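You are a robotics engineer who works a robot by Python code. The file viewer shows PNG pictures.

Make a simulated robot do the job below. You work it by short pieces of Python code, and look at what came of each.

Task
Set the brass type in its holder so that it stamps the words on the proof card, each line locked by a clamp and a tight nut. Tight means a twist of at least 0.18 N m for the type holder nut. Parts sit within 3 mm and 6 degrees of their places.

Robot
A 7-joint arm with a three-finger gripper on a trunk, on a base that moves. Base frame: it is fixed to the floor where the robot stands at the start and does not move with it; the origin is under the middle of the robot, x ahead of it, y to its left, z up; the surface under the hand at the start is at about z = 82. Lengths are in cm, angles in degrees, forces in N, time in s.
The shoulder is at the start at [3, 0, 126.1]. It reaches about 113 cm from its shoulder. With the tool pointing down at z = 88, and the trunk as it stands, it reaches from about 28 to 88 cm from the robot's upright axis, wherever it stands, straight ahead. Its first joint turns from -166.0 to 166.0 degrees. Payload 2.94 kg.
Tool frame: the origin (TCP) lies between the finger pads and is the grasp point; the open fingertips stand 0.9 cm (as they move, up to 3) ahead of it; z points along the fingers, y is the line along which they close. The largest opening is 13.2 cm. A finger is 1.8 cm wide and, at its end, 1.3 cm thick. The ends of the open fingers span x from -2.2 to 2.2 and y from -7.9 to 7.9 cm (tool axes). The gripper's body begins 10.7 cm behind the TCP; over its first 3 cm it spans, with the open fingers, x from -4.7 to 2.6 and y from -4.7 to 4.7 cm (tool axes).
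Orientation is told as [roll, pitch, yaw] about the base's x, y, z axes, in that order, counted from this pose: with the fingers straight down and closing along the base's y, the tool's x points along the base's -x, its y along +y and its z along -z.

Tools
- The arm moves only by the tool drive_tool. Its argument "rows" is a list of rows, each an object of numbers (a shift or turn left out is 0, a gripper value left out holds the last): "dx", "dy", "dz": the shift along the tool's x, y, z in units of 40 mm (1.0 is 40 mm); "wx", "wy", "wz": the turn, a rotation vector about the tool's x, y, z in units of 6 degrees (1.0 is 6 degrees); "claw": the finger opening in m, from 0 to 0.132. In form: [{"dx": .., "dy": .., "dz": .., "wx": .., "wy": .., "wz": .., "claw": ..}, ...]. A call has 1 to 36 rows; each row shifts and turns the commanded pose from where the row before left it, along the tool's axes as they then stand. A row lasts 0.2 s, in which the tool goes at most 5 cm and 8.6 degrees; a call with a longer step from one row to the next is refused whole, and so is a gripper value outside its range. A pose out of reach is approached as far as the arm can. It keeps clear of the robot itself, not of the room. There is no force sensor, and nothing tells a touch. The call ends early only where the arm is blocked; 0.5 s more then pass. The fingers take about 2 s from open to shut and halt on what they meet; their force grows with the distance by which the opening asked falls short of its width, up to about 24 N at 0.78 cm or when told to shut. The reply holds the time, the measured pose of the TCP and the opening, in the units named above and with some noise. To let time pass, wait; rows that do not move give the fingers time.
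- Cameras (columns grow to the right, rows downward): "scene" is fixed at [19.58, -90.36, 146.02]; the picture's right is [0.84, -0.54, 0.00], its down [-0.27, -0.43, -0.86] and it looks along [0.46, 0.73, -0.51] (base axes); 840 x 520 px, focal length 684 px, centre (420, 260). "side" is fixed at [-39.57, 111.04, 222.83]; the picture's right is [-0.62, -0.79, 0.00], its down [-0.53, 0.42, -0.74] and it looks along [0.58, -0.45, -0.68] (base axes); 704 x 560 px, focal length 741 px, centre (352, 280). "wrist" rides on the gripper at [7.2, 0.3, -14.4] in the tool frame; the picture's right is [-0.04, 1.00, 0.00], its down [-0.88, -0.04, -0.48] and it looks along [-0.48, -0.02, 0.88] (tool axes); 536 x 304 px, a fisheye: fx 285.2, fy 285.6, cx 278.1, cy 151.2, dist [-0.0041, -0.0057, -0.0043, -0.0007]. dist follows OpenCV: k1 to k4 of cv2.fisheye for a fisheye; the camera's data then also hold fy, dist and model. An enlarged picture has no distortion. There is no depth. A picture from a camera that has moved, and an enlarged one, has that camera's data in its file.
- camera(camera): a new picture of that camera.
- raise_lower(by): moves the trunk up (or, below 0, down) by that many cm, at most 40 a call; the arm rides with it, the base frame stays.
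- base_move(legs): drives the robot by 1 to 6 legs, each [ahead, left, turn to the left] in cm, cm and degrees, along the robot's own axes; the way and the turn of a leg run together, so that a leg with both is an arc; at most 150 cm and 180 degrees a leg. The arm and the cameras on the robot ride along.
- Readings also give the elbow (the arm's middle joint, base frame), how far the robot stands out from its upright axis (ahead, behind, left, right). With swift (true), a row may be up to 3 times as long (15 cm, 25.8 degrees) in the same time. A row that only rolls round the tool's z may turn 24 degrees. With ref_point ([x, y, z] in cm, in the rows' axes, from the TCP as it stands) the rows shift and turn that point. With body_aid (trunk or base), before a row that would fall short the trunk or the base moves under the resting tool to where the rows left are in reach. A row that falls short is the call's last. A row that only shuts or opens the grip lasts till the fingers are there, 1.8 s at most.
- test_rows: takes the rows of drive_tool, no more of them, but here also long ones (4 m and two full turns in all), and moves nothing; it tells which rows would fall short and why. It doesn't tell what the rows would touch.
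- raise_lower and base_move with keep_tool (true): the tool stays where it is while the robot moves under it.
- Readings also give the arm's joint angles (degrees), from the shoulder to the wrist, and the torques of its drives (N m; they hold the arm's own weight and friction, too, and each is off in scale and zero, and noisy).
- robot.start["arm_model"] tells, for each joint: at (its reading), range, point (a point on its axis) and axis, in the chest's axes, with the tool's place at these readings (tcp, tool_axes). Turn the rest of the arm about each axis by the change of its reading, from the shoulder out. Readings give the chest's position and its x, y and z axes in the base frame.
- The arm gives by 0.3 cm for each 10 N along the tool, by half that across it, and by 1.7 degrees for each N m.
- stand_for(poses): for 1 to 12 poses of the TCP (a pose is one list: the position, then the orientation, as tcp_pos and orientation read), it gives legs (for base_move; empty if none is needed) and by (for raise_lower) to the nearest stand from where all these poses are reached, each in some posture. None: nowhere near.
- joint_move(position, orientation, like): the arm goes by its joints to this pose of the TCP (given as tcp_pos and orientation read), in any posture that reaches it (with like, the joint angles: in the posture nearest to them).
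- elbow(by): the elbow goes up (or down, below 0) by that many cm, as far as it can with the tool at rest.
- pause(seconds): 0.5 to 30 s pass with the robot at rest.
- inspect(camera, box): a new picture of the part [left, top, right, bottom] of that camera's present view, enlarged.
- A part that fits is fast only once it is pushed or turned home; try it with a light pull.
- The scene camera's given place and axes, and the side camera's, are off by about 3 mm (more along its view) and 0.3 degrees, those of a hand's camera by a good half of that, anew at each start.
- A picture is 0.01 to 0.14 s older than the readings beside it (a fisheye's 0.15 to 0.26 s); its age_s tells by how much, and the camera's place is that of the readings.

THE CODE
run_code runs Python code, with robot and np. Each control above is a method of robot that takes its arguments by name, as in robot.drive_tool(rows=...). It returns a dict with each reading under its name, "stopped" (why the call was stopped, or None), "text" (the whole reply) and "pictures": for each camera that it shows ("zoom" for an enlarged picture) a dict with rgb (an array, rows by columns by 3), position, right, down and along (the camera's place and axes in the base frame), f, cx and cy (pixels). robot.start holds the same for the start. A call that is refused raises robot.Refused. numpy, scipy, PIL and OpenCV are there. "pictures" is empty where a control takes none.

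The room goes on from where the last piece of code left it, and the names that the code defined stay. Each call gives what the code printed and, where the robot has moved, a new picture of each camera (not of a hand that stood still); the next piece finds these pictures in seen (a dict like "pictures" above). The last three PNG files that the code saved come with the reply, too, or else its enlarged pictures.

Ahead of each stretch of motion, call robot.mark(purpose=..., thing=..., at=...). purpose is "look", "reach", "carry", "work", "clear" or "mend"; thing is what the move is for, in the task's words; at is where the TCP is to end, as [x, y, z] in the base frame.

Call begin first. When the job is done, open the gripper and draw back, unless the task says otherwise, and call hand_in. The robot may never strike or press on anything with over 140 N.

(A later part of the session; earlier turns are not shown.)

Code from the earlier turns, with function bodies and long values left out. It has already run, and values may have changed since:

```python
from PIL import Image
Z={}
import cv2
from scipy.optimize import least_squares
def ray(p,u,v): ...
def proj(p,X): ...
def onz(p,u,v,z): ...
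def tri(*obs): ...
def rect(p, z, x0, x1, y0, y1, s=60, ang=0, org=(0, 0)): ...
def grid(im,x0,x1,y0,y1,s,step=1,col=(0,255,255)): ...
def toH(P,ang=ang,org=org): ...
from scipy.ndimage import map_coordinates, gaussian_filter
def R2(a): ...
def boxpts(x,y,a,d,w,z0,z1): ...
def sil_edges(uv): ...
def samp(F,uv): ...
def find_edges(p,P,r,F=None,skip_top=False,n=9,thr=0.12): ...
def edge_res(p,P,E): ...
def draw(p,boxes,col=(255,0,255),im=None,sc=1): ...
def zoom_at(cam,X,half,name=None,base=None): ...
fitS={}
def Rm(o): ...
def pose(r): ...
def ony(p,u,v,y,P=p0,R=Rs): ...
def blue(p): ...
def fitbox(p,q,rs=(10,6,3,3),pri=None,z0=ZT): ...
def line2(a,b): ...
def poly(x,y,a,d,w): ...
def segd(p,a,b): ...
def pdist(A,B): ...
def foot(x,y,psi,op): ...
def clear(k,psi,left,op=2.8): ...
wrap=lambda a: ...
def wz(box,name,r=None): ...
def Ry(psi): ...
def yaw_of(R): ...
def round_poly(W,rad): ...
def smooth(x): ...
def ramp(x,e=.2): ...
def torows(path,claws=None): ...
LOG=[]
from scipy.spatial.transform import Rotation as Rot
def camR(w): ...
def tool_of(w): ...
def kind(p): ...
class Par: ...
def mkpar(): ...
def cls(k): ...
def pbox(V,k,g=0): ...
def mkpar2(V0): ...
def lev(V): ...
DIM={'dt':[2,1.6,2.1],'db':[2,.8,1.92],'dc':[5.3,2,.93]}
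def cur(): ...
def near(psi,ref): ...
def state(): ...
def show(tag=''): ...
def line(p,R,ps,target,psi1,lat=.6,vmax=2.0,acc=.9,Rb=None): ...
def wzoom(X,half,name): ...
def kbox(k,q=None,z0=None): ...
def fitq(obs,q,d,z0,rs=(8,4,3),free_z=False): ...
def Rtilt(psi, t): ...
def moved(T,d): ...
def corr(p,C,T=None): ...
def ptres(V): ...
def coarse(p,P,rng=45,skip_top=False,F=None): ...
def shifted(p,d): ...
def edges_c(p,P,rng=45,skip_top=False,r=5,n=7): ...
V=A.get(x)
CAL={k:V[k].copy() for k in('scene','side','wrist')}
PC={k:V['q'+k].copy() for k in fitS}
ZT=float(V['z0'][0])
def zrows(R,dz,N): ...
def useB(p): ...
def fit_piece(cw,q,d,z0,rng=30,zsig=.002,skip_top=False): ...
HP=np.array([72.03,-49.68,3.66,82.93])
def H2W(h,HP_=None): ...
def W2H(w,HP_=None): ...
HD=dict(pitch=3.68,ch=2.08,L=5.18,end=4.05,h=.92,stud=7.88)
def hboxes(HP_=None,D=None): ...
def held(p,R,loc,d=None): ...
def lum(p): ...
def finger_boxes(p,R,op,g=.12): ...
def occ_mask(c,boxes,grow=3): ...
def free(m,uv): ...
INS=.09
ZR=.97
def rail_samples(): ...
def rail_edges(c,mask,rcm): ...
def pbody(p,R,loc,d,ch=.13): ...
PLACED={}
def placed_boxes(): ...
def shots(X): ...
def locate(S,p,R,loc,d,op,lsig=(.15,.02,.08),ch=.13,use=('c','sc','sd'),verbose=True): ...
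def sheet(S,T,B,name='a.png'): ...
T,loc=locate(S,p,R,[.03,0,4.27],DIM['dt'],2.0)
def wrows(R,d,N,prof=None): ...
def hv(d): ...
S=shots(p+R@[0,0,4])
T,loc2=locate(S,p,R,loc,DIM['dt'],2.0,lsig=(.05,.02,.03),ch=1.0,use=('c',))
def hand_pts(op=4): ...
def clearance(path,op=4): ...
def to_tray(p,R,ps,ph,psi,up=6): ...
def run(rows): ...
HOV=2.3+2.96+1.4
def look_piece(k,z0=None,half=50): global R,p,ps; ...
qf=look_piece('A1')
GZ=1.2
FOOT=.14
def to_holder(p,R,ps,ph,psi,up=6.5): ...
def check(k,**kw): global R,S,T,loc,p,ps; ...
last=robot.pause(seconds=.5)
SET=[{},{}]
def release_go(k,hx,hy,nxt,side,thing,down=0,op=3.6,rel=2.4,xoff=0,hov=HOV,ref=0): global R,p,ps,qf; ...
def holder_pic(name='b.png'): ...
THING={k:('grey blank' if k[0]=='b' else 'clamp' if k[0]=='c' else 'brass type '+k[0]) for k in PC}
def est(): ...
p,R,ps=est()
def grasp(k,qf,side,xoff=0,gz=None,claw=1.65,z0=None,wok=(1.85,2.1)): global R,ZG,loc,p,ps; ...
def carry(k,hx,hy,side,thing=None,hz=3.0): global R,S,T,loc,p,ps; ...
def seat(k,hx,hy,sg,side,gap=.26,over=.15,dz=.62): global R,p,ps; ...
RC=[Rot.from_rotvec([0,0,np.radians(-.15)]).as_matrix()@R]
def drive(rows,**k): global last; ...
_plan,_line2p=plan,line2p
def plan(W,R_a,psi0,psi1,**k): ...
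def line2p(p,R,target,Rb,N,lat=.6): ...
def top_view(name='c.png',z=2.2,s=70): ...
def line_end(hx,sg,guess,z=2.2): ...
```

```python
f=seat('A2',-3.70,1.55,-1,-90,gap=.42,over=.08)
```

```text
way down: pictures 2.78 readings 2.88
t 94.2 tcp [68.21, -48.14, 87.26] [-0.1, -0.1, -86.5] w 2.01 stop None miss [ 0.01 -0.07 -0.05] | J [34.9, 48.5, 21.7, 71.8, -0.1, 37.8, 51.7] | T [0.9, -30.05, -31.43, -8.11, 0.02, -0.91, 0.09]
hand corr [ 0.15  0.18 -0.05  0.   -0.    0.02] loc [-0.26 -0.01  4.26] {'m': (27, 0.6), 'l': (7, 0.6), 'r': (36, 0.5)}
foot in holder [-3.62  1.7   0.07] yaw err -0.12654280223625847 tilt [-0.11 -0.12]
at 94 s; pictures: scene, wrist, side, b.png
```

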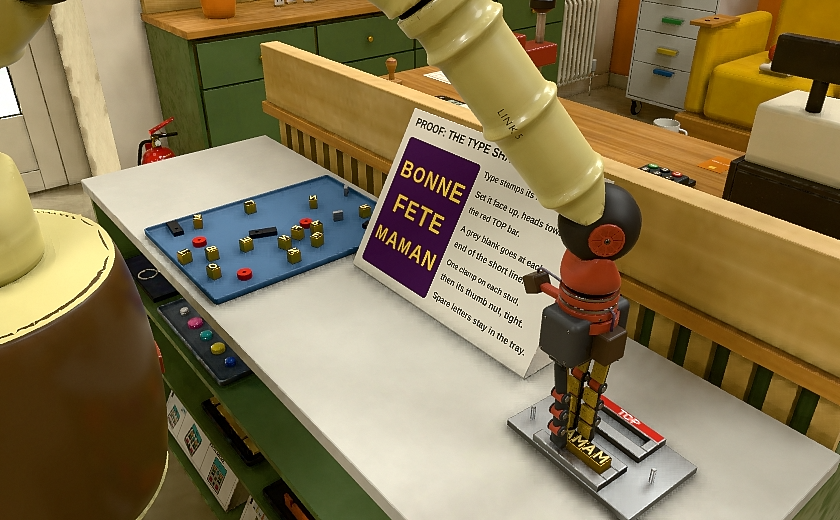

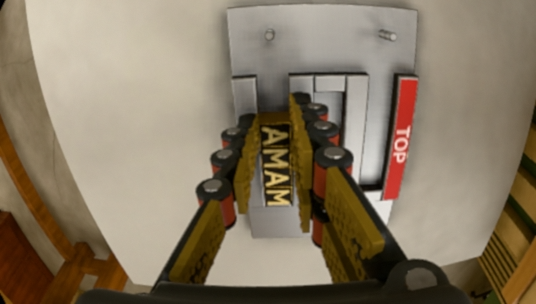

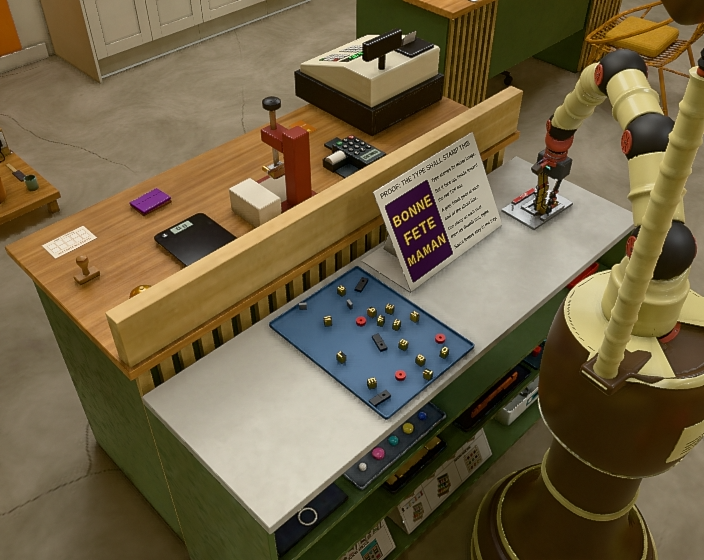

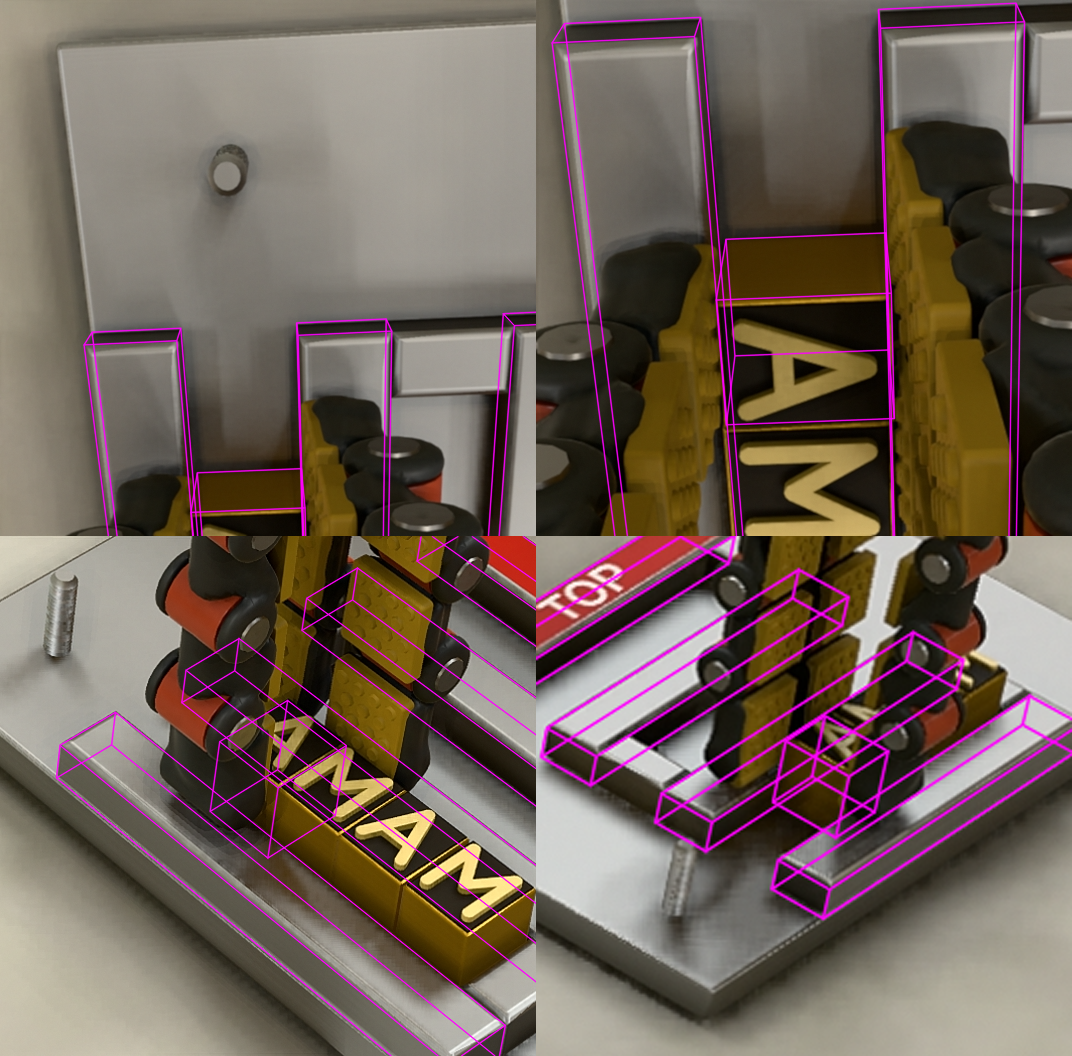

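```python
def release_go(k,hx,hy,nxt,side,down=0,op=3.6,rel=2.4,xoff=0,hov=HOV,ref=0,pre=None):
    global p,R,ps,qf
    PLACED[k]=(hx,hy,DIM[cls(k)])
    q=PC[nxt]; psi=near(q[2]+side,ref); ph=np.array([q[0],q[1],ZT+hov])-xoff*Ry(psi)[:,0]
    robot.mark(purpose='clear',thing=THING[k],at=[float(v) for v in p+[0,0,3]])
    drive((pre or [])+(wrows(R,[0,0,-down],1) if down else [])+[{'claw':rel/100}]); p,R,ps=est()
    path=to_tray(p,R,ps,ph,psi); cl=clearance(path); print(len(path),'clear',cl); assert min(cl)>1.0
    robot.mark(purpose='reach',thing=THING[nxt],at=[q[0],q[1],ZT+GZ+2.96])
    run(torows(path,{5:op})+SET); p,R,ps=est(); print(p,ph,ps,np.degrees(R[:2,2]))
    qf=look_piece(nxt); top_view('b.png')
def carry(k,hx,hy,side,hz=3.0):
    global p,R,ps,T,loc,S
    psi=HP[2]+side; ph=H2W([hx,hy,hz])-Ry(psi)@loc-[.15,.05,0]
    path=to_holder(p,R,ps,ph,psi); cl=clearance(path,2); print(len(path),'clear',cl); assert min(cl)>1.2
    robot.mark(purpose='carry',thing=THING[k],at=[float(v) for v in ph-[0,0,hz-FOOT]])
    run(torows(path)+SET); return check(k)
def seat(k,hx,hy,sg,side,gap=.26,over=.15,dz=.62):
    global p,R,ps
    Rg=Ry(near(HP[2]+side,ps)); tgt=H2W([hx,hy-sg*gap,FOOT])-Rg@loc
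    dv=T[0][2]-tgt[2]; dr=p[2]-(ZG+dz); print('way down: pictures %.2f readings %.2f'%(dv,dr)); tgt[2]=T[0][2]-(.35*dv+.65*dr)+.06
    rows=torows(line2p(T[0],T[1],tgt,Rg,6,lat=.4))+wrows(Rg,hv([0,sg*(gap+over),-.04]),2)+SET
    drive(rows); f=check(k,lsig=(.06,.02,.04),ch=1.0,use=('c',)); return f
PC['N1'][2]=PC['N1'][2]+180
left=['N1','b2','E3','T','E1','F','b1','B','O','N2','N3','E2','P','R','L']
for k in left: fitS[k][:3]=PC[k]
print(clear('N1',24.3,left,3.3))
release_go('A2',-3.68,1.55,'N1',-90,op=3.3,xoff=-.15)
```

```text
(np.float64(1.199639493807221), 'F')
t 95.0 tcp [68.26, -48.24, 87.3] [-0.2, 0.0, -86.5] w 2.36 stop None miss [ 0.05 -0.1   0.04] | J [34.9, 48.5, 21.6, 71.8, -0.1, 37.8, 51.6] | T [0.71, -30.09, -30.76, -7.43, 0.04, -0.29, 0.06]
22 clear (6.7, 23.1)
t 100.4 tcp [59.0, 19.14, 88.92] [-0.1, 0.0, 24.1] w 3.27 stop None miss [-0.2   0.16 -0.13] | J [-30.8, 30.3, 32.6, 92.3, -0.2, 24.5, 6.9] | T [0.7, -23.75, -26.0, -5.12, 0.22, -0.21, 0.13]
[58.99 19.16 88.92] [59.2  19.   89.09] 24.125909047508888 [ 0.06 -0.07]
N1 fit [ 59.11  18.88 114.27] moved [-0.23 -0.19 -0.01] 66 0.36 in tool [ 0.01 -0.29  6.49]
at 100 s; pictures: scene, wrist, side, a.png, b.png
```

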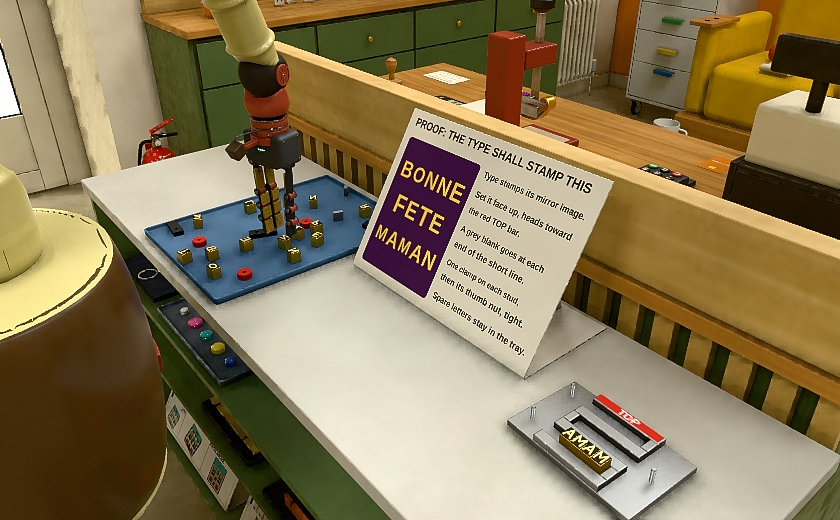

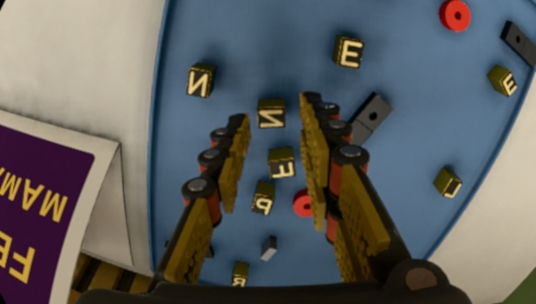

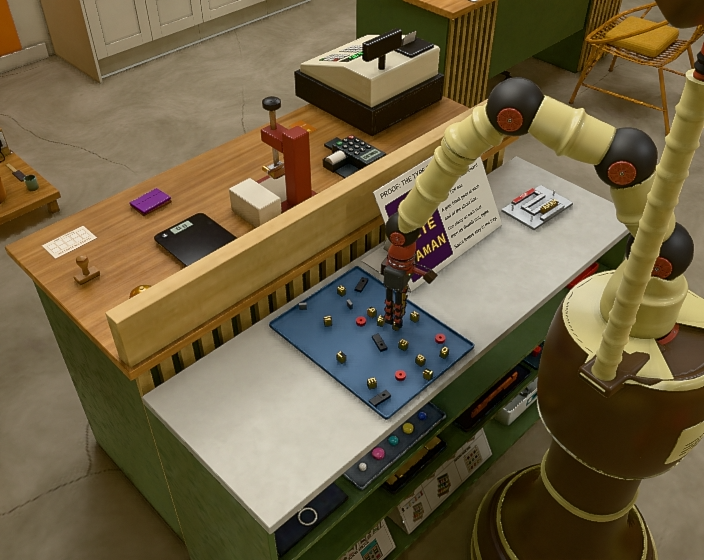

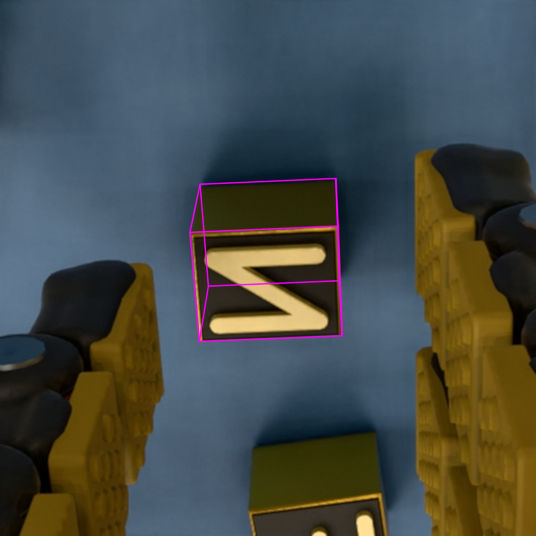

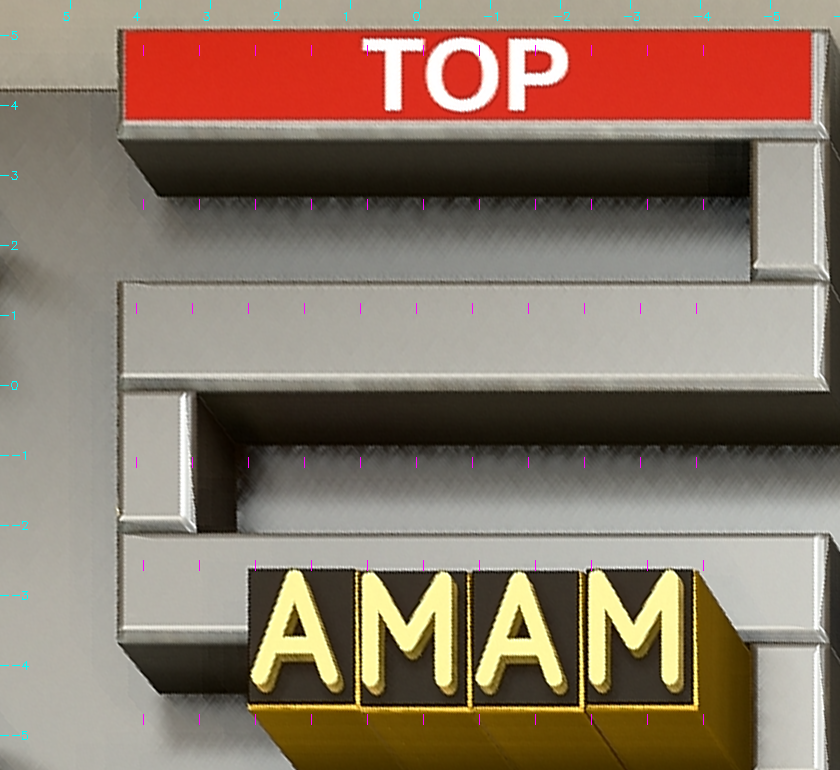

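```python
grasp('N1',qf,-90,xoff=-.15)
f=carry('N1',-3.68,3.5,-90)
```

```text
t 101.6 tcp [59.18, 18.68, 86.73] [-0.2, 0.0, 24.1] w 3.27 stop None miss [ 0.2  -0.12  0.14] | J [-30.5, 32.4, 33.5, 91.2, -0.3, 22.6, 6.7] | T [0.87, -23.22, -26.41, -4.33, 0.2, -0.16, 0.08]
at [59.13 18.69 86.69] aim [58.97 18.81 86.59]
N1 fit [ 59.32  19.04 114.27] moved [ 0.22  0.16 -0.  ] 66 0.28 in tool [-0.32  0.24  4.26]
t 103.2 tcp [59.2, 18.69, 86.75] [-0.2, 0.1, 24.1] w 2.01 stop None miss [0.02 0.01 0.02] | J [-30.5, 33.7, 31.1, 92.7, -0.4, 22.4, 6.7] | T [1.55, -24.44, -25.44, -4.85, 0.24, -0.27, 0.0]
22 clear (7.7, 23.3)
t 108.7 tcp [67.74, -46.23, 90.25] [-0.1, 0.2, -86.2] w 2.01 stop None miss [-0.31 -0.07  0.02] | J [33.8, 43.4, 23.7, 74.4, 0.3, 38.2, 52.1] | T [0.95, -28.5, -30.99, -7.98, 0.27, -0.17, 0.1]
hand corr [ 0.08  0.04 -0.11  0.   -0.    0.  ] loc [-0.23 -0.    4.33] {'m': (10, 0.2), 'l': (3, 2.5), 'r': (10, 0.3), 'pc': (10, 0.2), 'psc': (17, 0.2), 'psd': (7, 2.2)}
foot in holder [-3.96  3.58  2.83] yaw err 0.18563980209268038 tilt [-0.08  0.18]
at 109 s; pictures: scene, wrist, side, a.png, b.png
```

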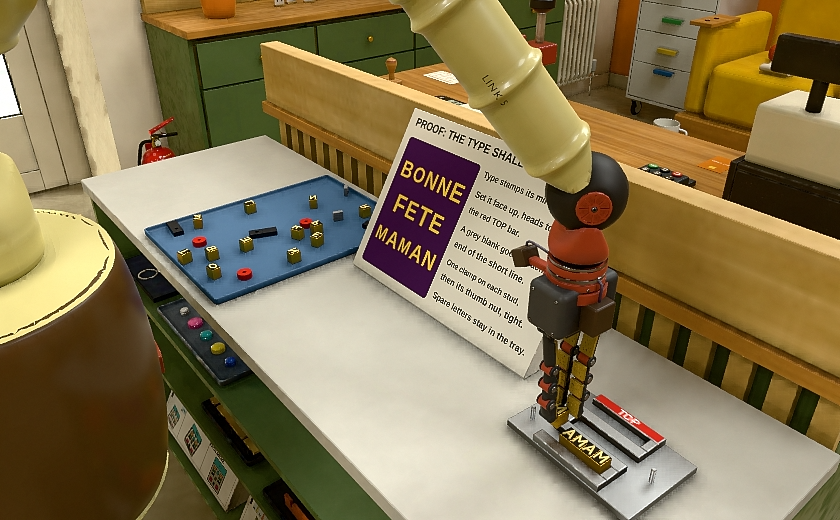

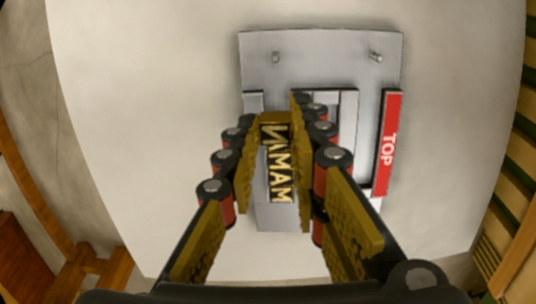

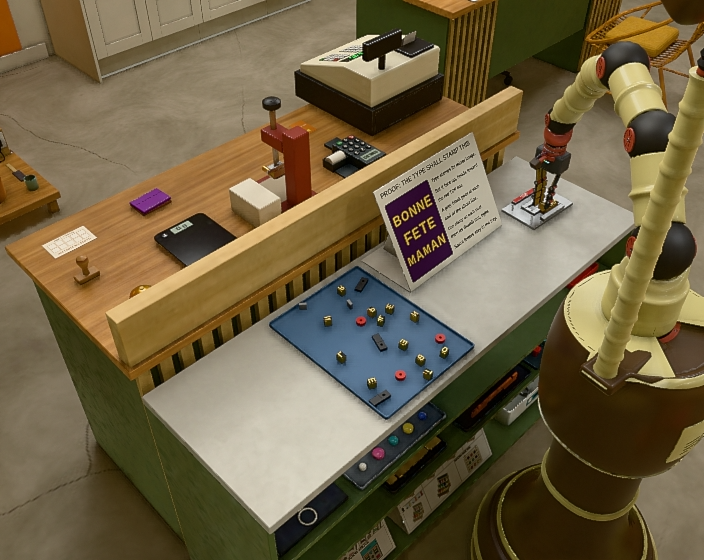

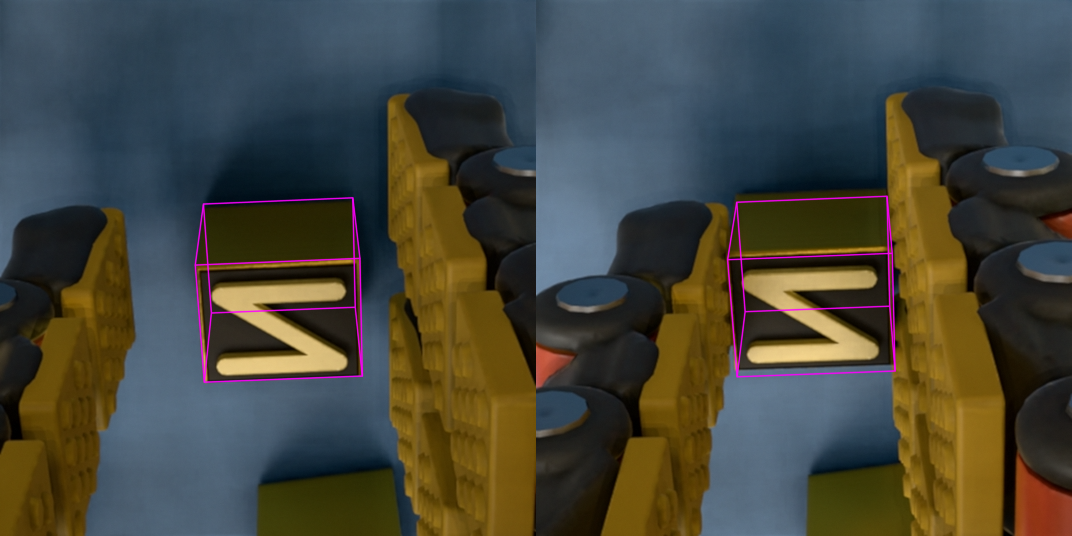

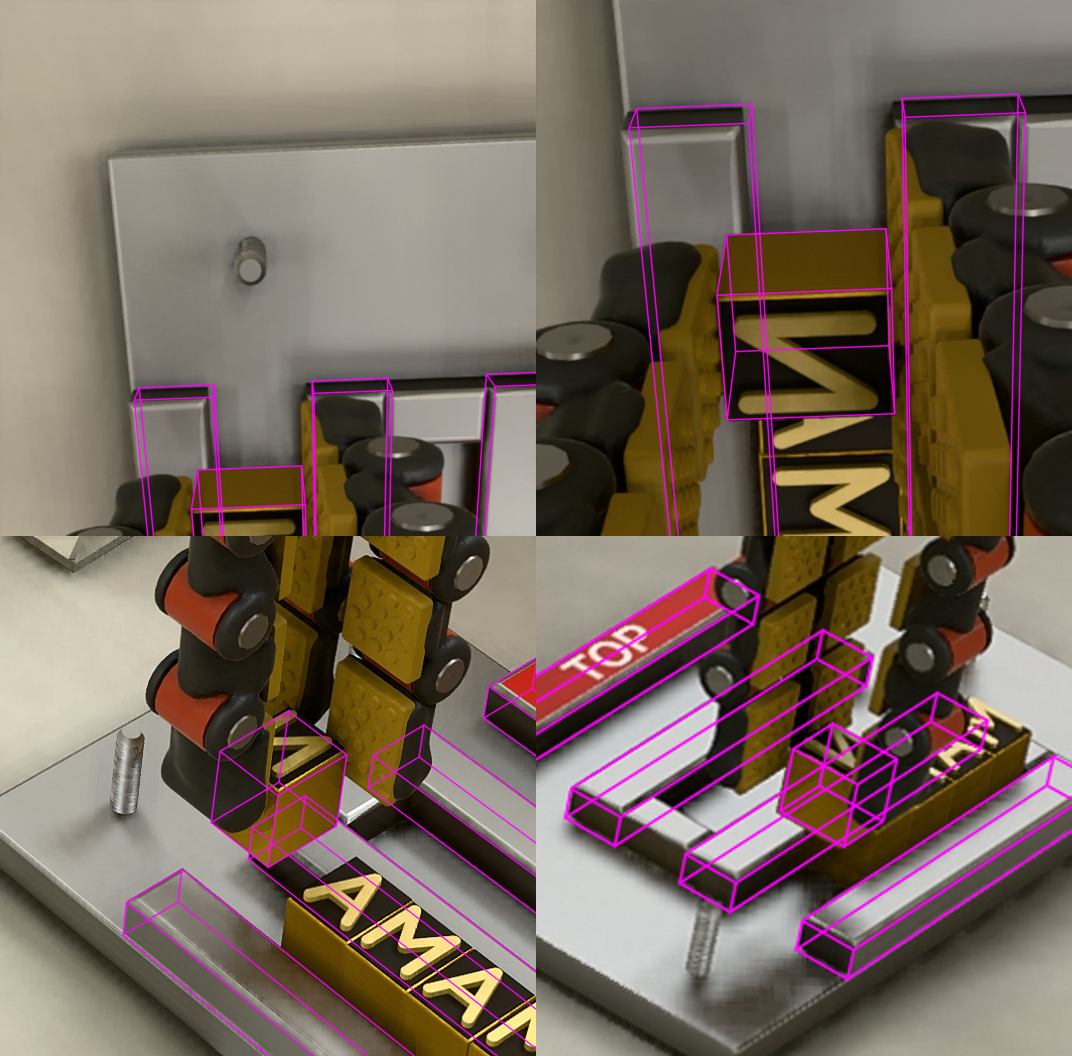

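```python
print([W2H(V[k]) for k in('pnl','pfl','pfr','pnr')],[W2H(V[k]) for k in('st1','st2','st3')])
_rs=rail_samples
def rail_samples():
    X,N,Tn=_rs(); Sx=[]
    for sg in(-1,1):
        for x in np.arange(-5.7,5.8,.6): Sx.append(([x,sg*(9.72-.03),0],[0,sg,0]))
        for y in np.r_[np.arange(5.8,9.4,.4),-np.arange(5.8,9.4,.4)]: Sx.append(([sg*(6.32-.03),y,0],[sg,0,0]))
    rw=HD['pitch']-HD['ch']
    for i in(-1.5,-.5,.5):
        for sg in(-1,1):
            for y in(-4.8,-4.5,-4.2,4.2,4.5,4.8): Sx.append(([i*HD['pitch']+sg*(rw/2-INS),y,ZR],[sg,0,0]))
    return np.vstack([X,H2W([s[0] for s in Sx])]),np.vstack([N,H2W([np.add(s[0],np.multiply(s[1],.1)) for s in Sx])]),np.vstack([Tn,H2W([np.add(s[0],[.1*s[1][1],-.1*s[1][0],0]) for s in Sx])])
import inspect as _i
def locate(S,p,R,loc,d,op,lsig=(.15,.02,.08),ch=.13,use=('c','sc','sd'),verbose=True):
    loc=np.array(loc,float); x=np.r_[np.zeros(6),loc]; sig=np.r_[[.15]*3,[.1]*3,lsig]; x[:3]=[.12,.05,-.05]; x0=x.copy()
    cam=lambda n,x: corr(S[n],CAL,moved((p,R),x[:6]))
    for it,(rc,rp) in enumerate(((.33,12),(.18,6),(.1,4),(.1,3))):
        T=moved((p,R),x[:6]); occ=finger_boxes(*T,op,.04); hb=[pbody(*T,x[6:],d,0)] if d is not None else []
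        RE={n:rail_edges(cam(n,x),occ_mask(cam(n,x),occ+hb+placed_boxes(),2),rc) for n in'mlrc'}; RE={n:v for n,v in RE.items() if v}
        PE={}
        for n in (use if d is not None else ()):
            c=cam(n,x); P=pbody(*T,x[6:],d,ch); cen=P.mean(0); dist=np.linalg.norm(cen-c['position'])
            near_=[b for b in finger_boxes(*T,op,.05)+placed_boxes() if np.linalg.norm(b.mean(0)-c['position'])<dist+.3 or n=='c']
            m=occ_mask(c,near_,2); E=find_edges(c,P,rp*(1.5 if n=='c' else 1 if n=='sc' else .6),n=9,thr=.1,skip_top=(n!='c')); PE[n]=[e for e in E if free(m,e[2])]
        k=[3,1.5,1,.8][it]; rob=lambda r: r/(1+(r/k)**2)**.4
        def parts(x):
            T=moved((p,R),x[:6]); o={}
            for n,(X,Q,N,sc) in RE.items(): o[n]=((Q-proj(cam(n,x),X))*N).sum(1)/sc/.025
            for n,E in PE.items(): o['p'+n]=(edge_res(cam(n,x),pbody(*T,x[6:],d,ch),E)-.3)/(1.2 if n=='c' else .9)
            return o
        x=least_squares(lambda x:np.concatenate([rob(v)*(.5 if len(n)==1 else .8) for n,v in parts(x).items()]+[(x-x0)/sig]),x).x
    T=moved((p,R),x[:6])
    if verbose: print('hand corr',x[:6],'loc',x[6:],{n:(len(v),round(float(np.median(np.abs(v))),1)) for n,v in parts(x).items() if len(v)})
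    return T,x[6:]
def shots(X):
    S={}; t=Z['W']['tool']
    for n,b in(('m',[215,0,345,130]),('l',[105,0,245,170]),('r',[310,0,450,170]),('c',[228,72,322,166])):
        z=robot.inspect(camera='wrist',box=b)['pictures']['zoom']; z['tool']=t; useB(z); lum(z); S[n]=z
    S['sc']=useB(zoom_at('scene',X,43)); S['sd']=useB(zoom_at('side',X,46)); return S
def plate(): return H2W(boxpts(0,0,0,12.64,19.44,-.01,0))
def check(k,**kw):
    global p,R,ps,T,loc,S
    p,R,ps=est(); d=DIM[cls(k)]; S=shots(p+R@[0,0,4]); T,loc=locate(S,p,R,loc,d,last['gripper_width'],**kw)
    f=W2H(T[0]+T[1]@loc); print('foot in holder',f,'yaw err %.2f'%(wrap(2*(yaw_of(T[1])+90-HP[2]))/2),'tilt',np.degrees(T[1][:2,2]))
    sheet(S,T,hboxes()[:4]+[pbody(*T,loc,d),plate()],'b.png'); return f
f=check('N1')
```

```text
[array([-6.3 ,  9.71,  0.  ]), array([6.36, 9.74, 0.  ]), array([ 6.34, -9.72,  0.  ]), array([-6.29, -9.75,  0.  ])] [array([3.68, 7.9 , 2.17]), array([-0.  , -7.9 ,  2.17]), array([-3.69,  7.9 ,  2.17])]
hand corr [ 0.23  0.07 -0.11 -0.   -0.03 -0.02] loc [-0.23 -0.01  4.34] {'m': (44, 0.5), 'l': (17, 1.9), 'r': (47, 0.3), 'c': (16, 1.9), 'pc': (10, 0.1), 'psc': (12, 0.3), 'psd': (9, 0.7)}
foot in holder [-3.82  3.59  2.82] yaw err 0.16 tilt [-0.06  0.17]
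at 109 s; pictures: b.png
```

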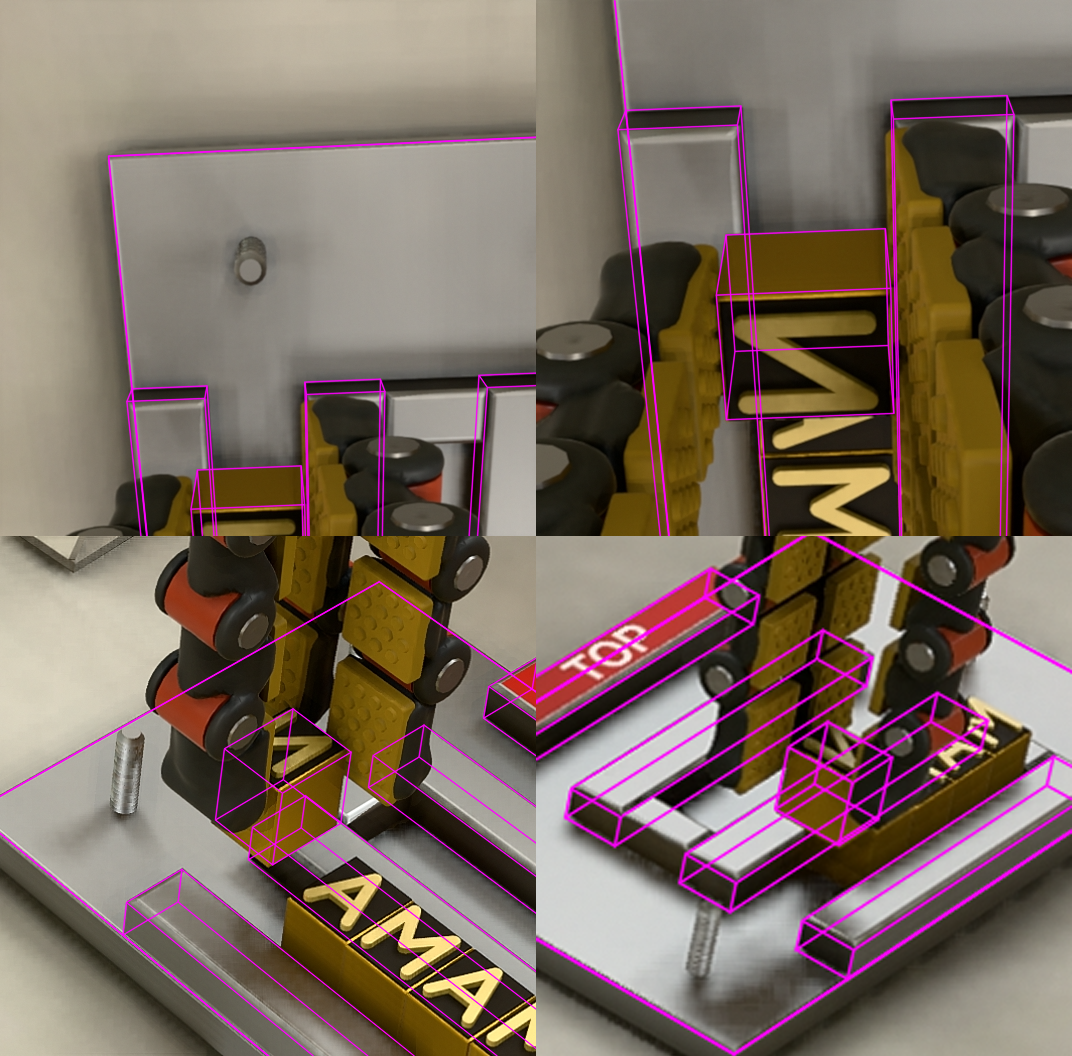

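```python
f=seat('N1',-3.70,3.15,-1,-90,gap=.37,over=.2)
```

```text
way down: pictures 2.68 readings 2.87
t 110.8 tcp [68.06, -46.79, 87.45] [0.0, 0.5, -86.2] w 2.01 stop None miss [ 0.17  0.06 -0.02] | J [34.2, 46.7, 23.9, 72.1, 0.6, 37.3, 51.5] | T [5.27, -28.05, -30.17, -7.55, -0.89, -0.91, 0.16]
hand corr [ 0.1   0.19 -0.14  0.    0.    0.01] loc [-0.23 -0.01  4.35] {'m': (33, 0.3), 'l': (15, 0.5), 'r': (43, 0.3), 'c': (10, 1.3), 'pc': (1, 2.0)}
foot in holder [-3.66  3.16  0.03] yaw err 0.14 tilt [-0.01  0.41]
at 111 s; pictures: scene, wrist, side, b.png
```

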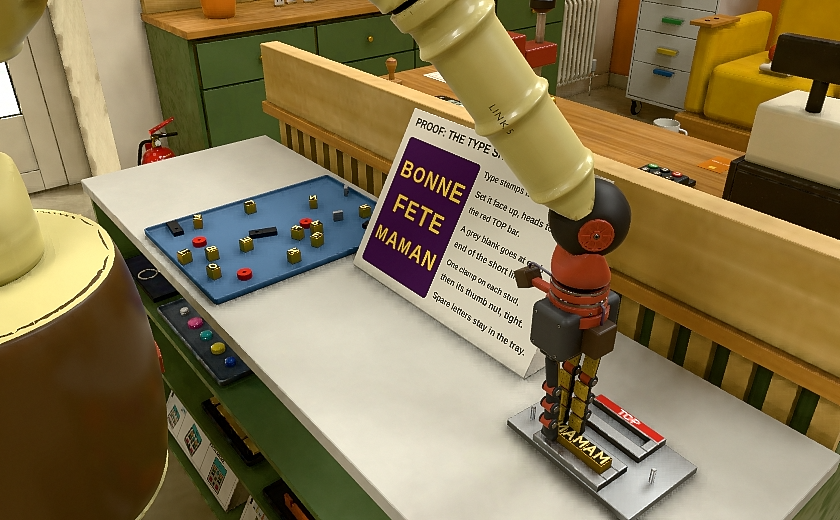

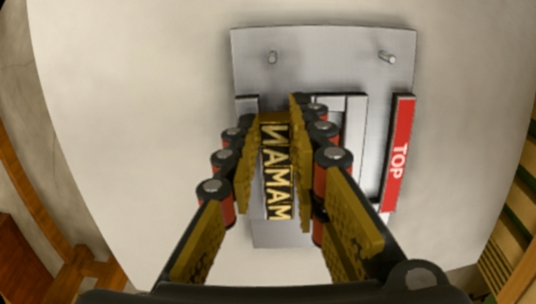

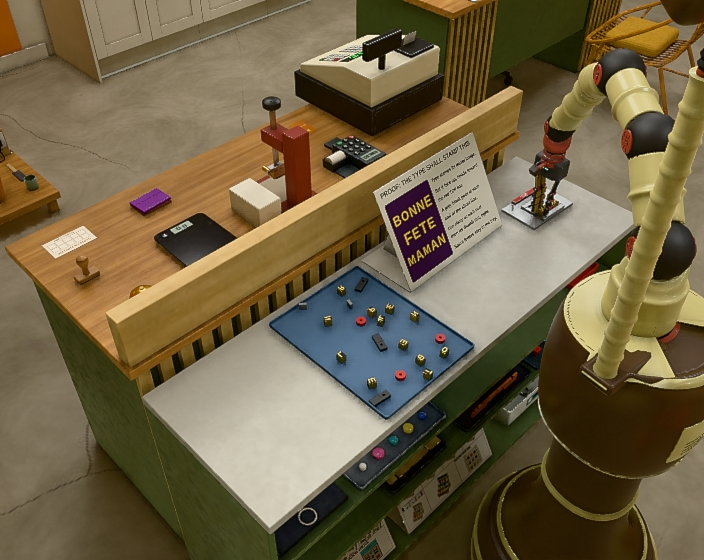

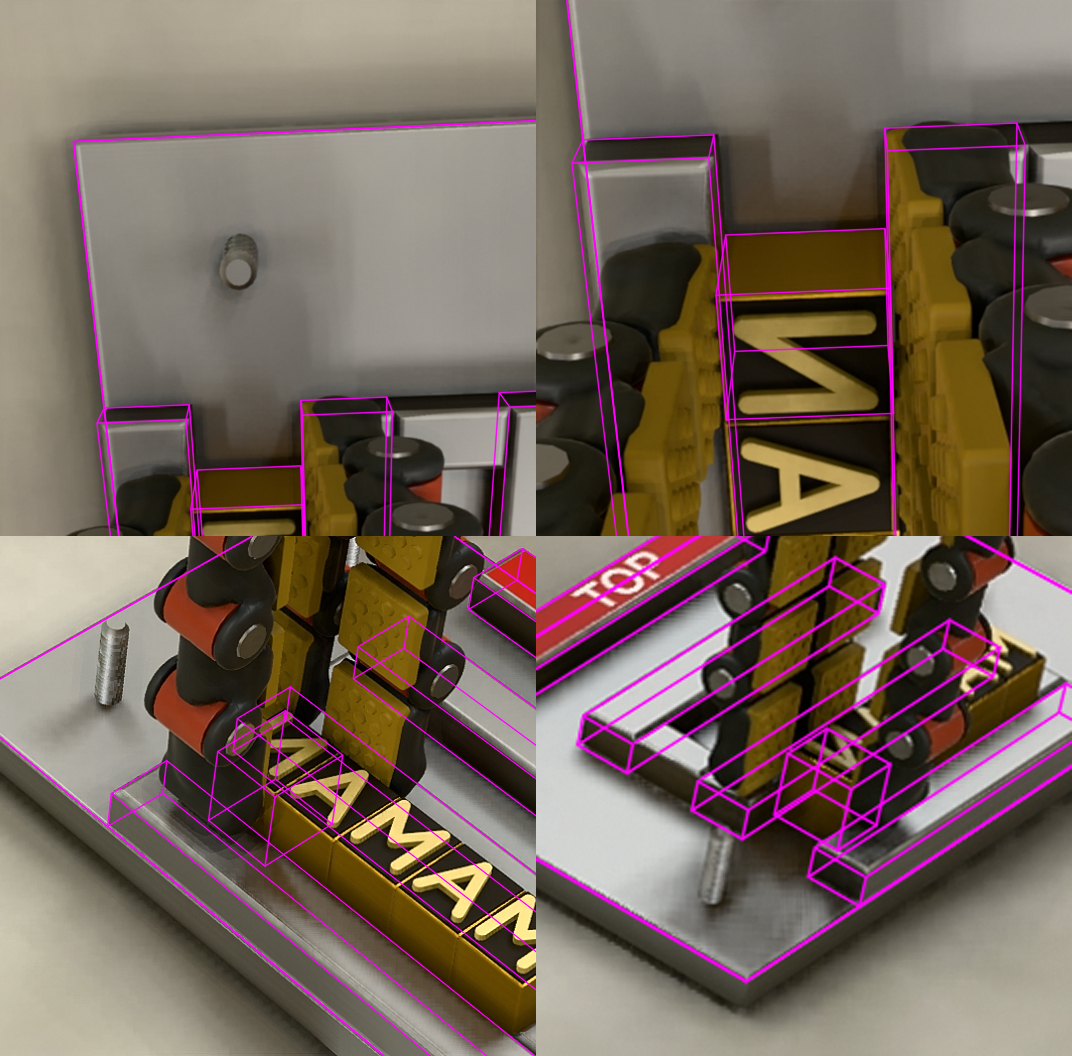

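```python
DIM['db']=[1.99,.8,1.91]
release_go('N1',-3.68,3.15,'b2',-90,op=3.4,rel=2.5,xoff=.65,ref=-90,pre=wrows(R,hv([0,.13,0]),1))
```

```text
t 112.0 tcp [67.88, -46.51, 87.29] [-0.4, 0.2, -86.2] w 2.48 stop None miss [-0.17  0.15 -0.16] | J [33.9, 47.6, 21.8, 73.7, -0.2, 36.9, 52.5] | T [1.66, -28.72, -30.26, -7.51, 0.02, -0.12, 0.2]
24 clear (3.9, 10.0)
t 118.3 tcp [72.73, 23.17, 89.17] [-0.3, 0.0, -97.7] w 3.34 stop None miss [-0.07 -0.21  0.13] | J [-27.8, 47.4, 20.7, 72.5, 0.2, 39.2, 125.3] | T [0.92, -29.15, -29.79, -7.21, 0.22, -0.39, 0.03]
[72.79 23.16 89.14] [72.9  23.34 89.09] -97.68497167573288 [-0.29  0.01]
b2 fit [72.92 23.9  -8.97] moved [-0.06 -0.09 -1.36] 66 1.05 in tool [0.76 0.06 6.71]
at 118 s; pictures: scene, wrist, side, a.png, b.png
```

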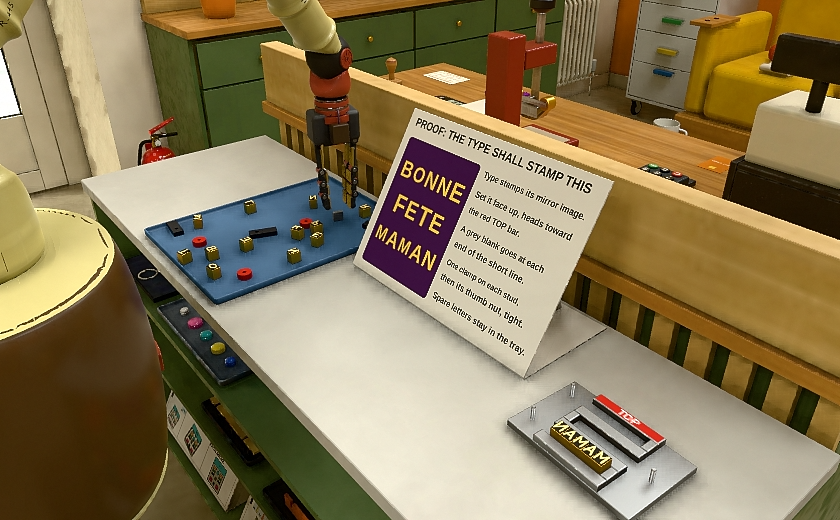

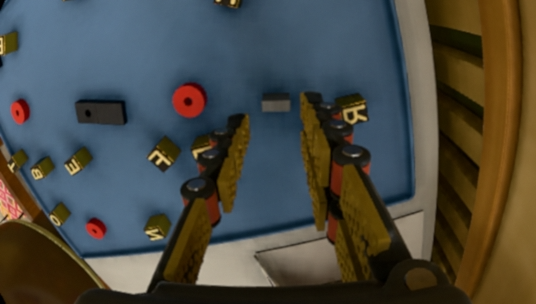

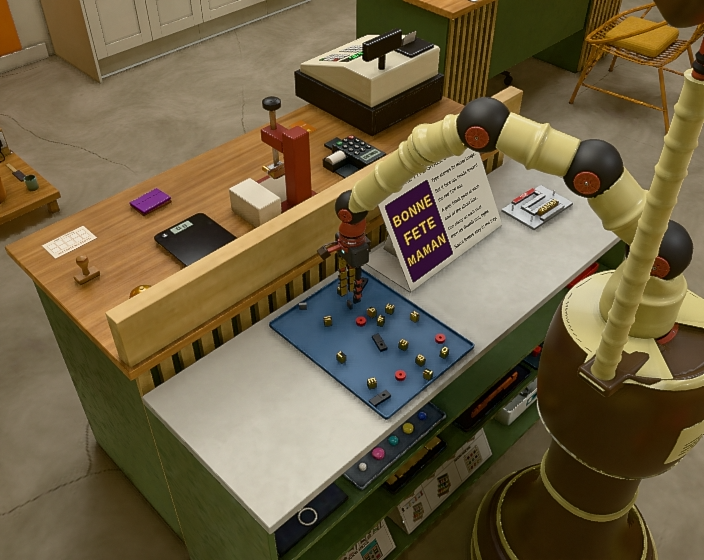

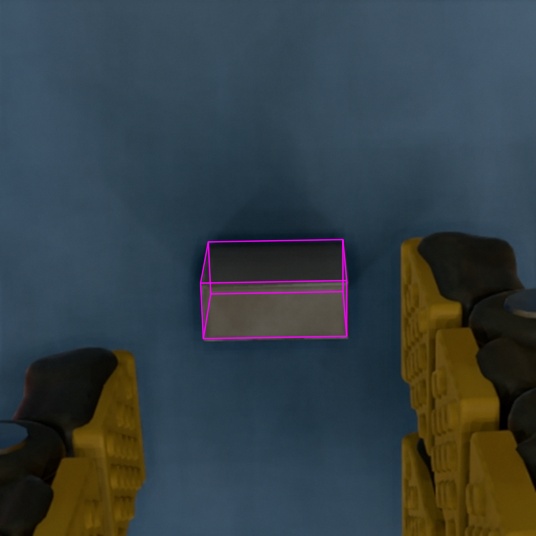

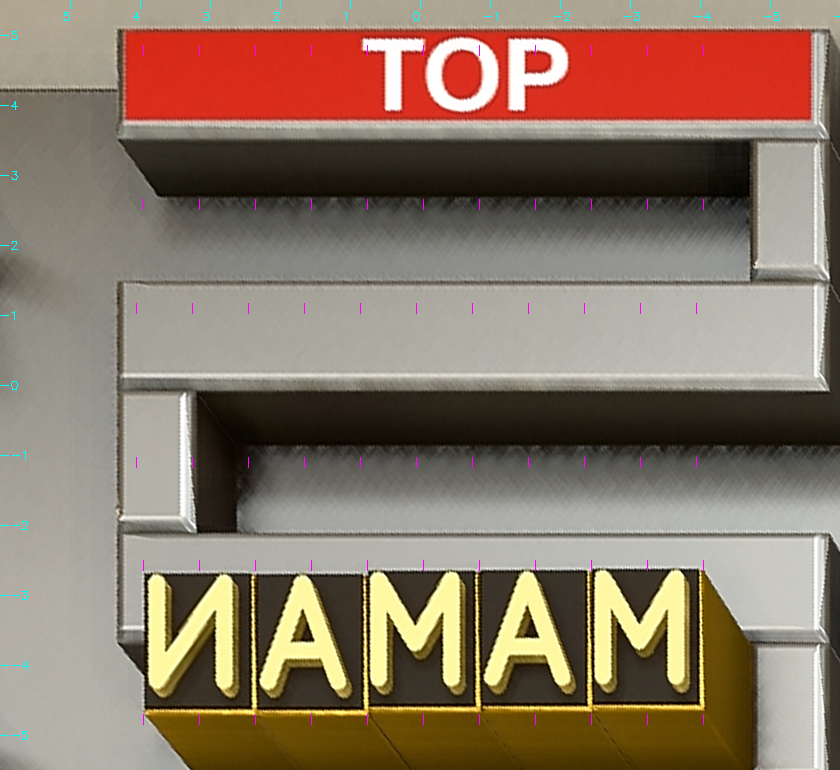

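```python
grasp('b2',qf,-90,xoff=.65,claw=1.68)
def carry(k,hx,hy,side,hz=3.0,**kw):
    global p,R,ps,T,loc,S
    psi=HP[2]+side; ph=H2W([hx,hy,hz])-Ry(psi)@loc-[.15,.05,0]
    path=to_holder(p,R,ps,ph,psi); cl=clearance(path,2); print(len(path),'clear',cl); assert min(cl)>1.2
    robot.mark(purpose='carry',thing=THING[k],at=[float(v) for v in ph-[0,0,hz-FOOT]])
    run(torows(path)+SET); return check(k,**kw)
f=carry('b2',0,3.65-.26,-90,lsig=(.03,.02,.03),use=())
```

```text
t 119.7 tcp [72.91, 23.25, 86.43] [0.1, -0.1, -99.0] w 3.34 stop None miss [ 0.15 -0.02 -0.19] | J [-27.9, 49.6, 21.3, 71.3, -0.2, 37.4, 127.0] | T [0.38, -29.54, -29.81, -7.2, 0.03, -0.42, 0.15]
at [72.84 23.24 86.47] aim [72.82 23.26 86.59]
b2 fit [72.97 24.04 -9.23] moved [ 0.05  0.14 -0.25] 66 0.55 in tool [ 0.82 -0.    4.04]
t 121.6 tcp [72.88, 23.27, 86.42] [0.0, 0.0, -99.0] w 2.0 stop None miss [-0.03  0.02 -0.01] | J [-27.9, 49.6, 21.3, 71.3, 0.0, 37.3, 126.9] | T [1.25, -30.0, -30.16, -7.11, -0.08, -0.1, 0.21]
24 clear (4.6, 10.1)
t 127.7 tcp [71.75, -46.97, 90.18] [0.1, -0.1, -86.4] w 2.0 stop None miss [-0.04  0.18  0.25] | J [32.5, 48.3, 21.0, 67.9, 0.0, 42.3, 53.9] | T [1.1, -30.97, -31.47, -8.03, 0.01, -0.35, 0.11]
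hand corr [ 0.12 -0.02 -0.1   0.   -0.01 -0.02] loc [0.82 0.   4.04] {'m': (52, 0.5), 'l': (40, 1.0), 'r': (24, 0.2), 'c': (37, 0.6)}
foot in holder [0.02 3.49 3.1 ] yaw err -0.08 tilt [ 0.1  -0.07]
at 128 s; pictures: scene, wrist, side, a.png, b.png
```

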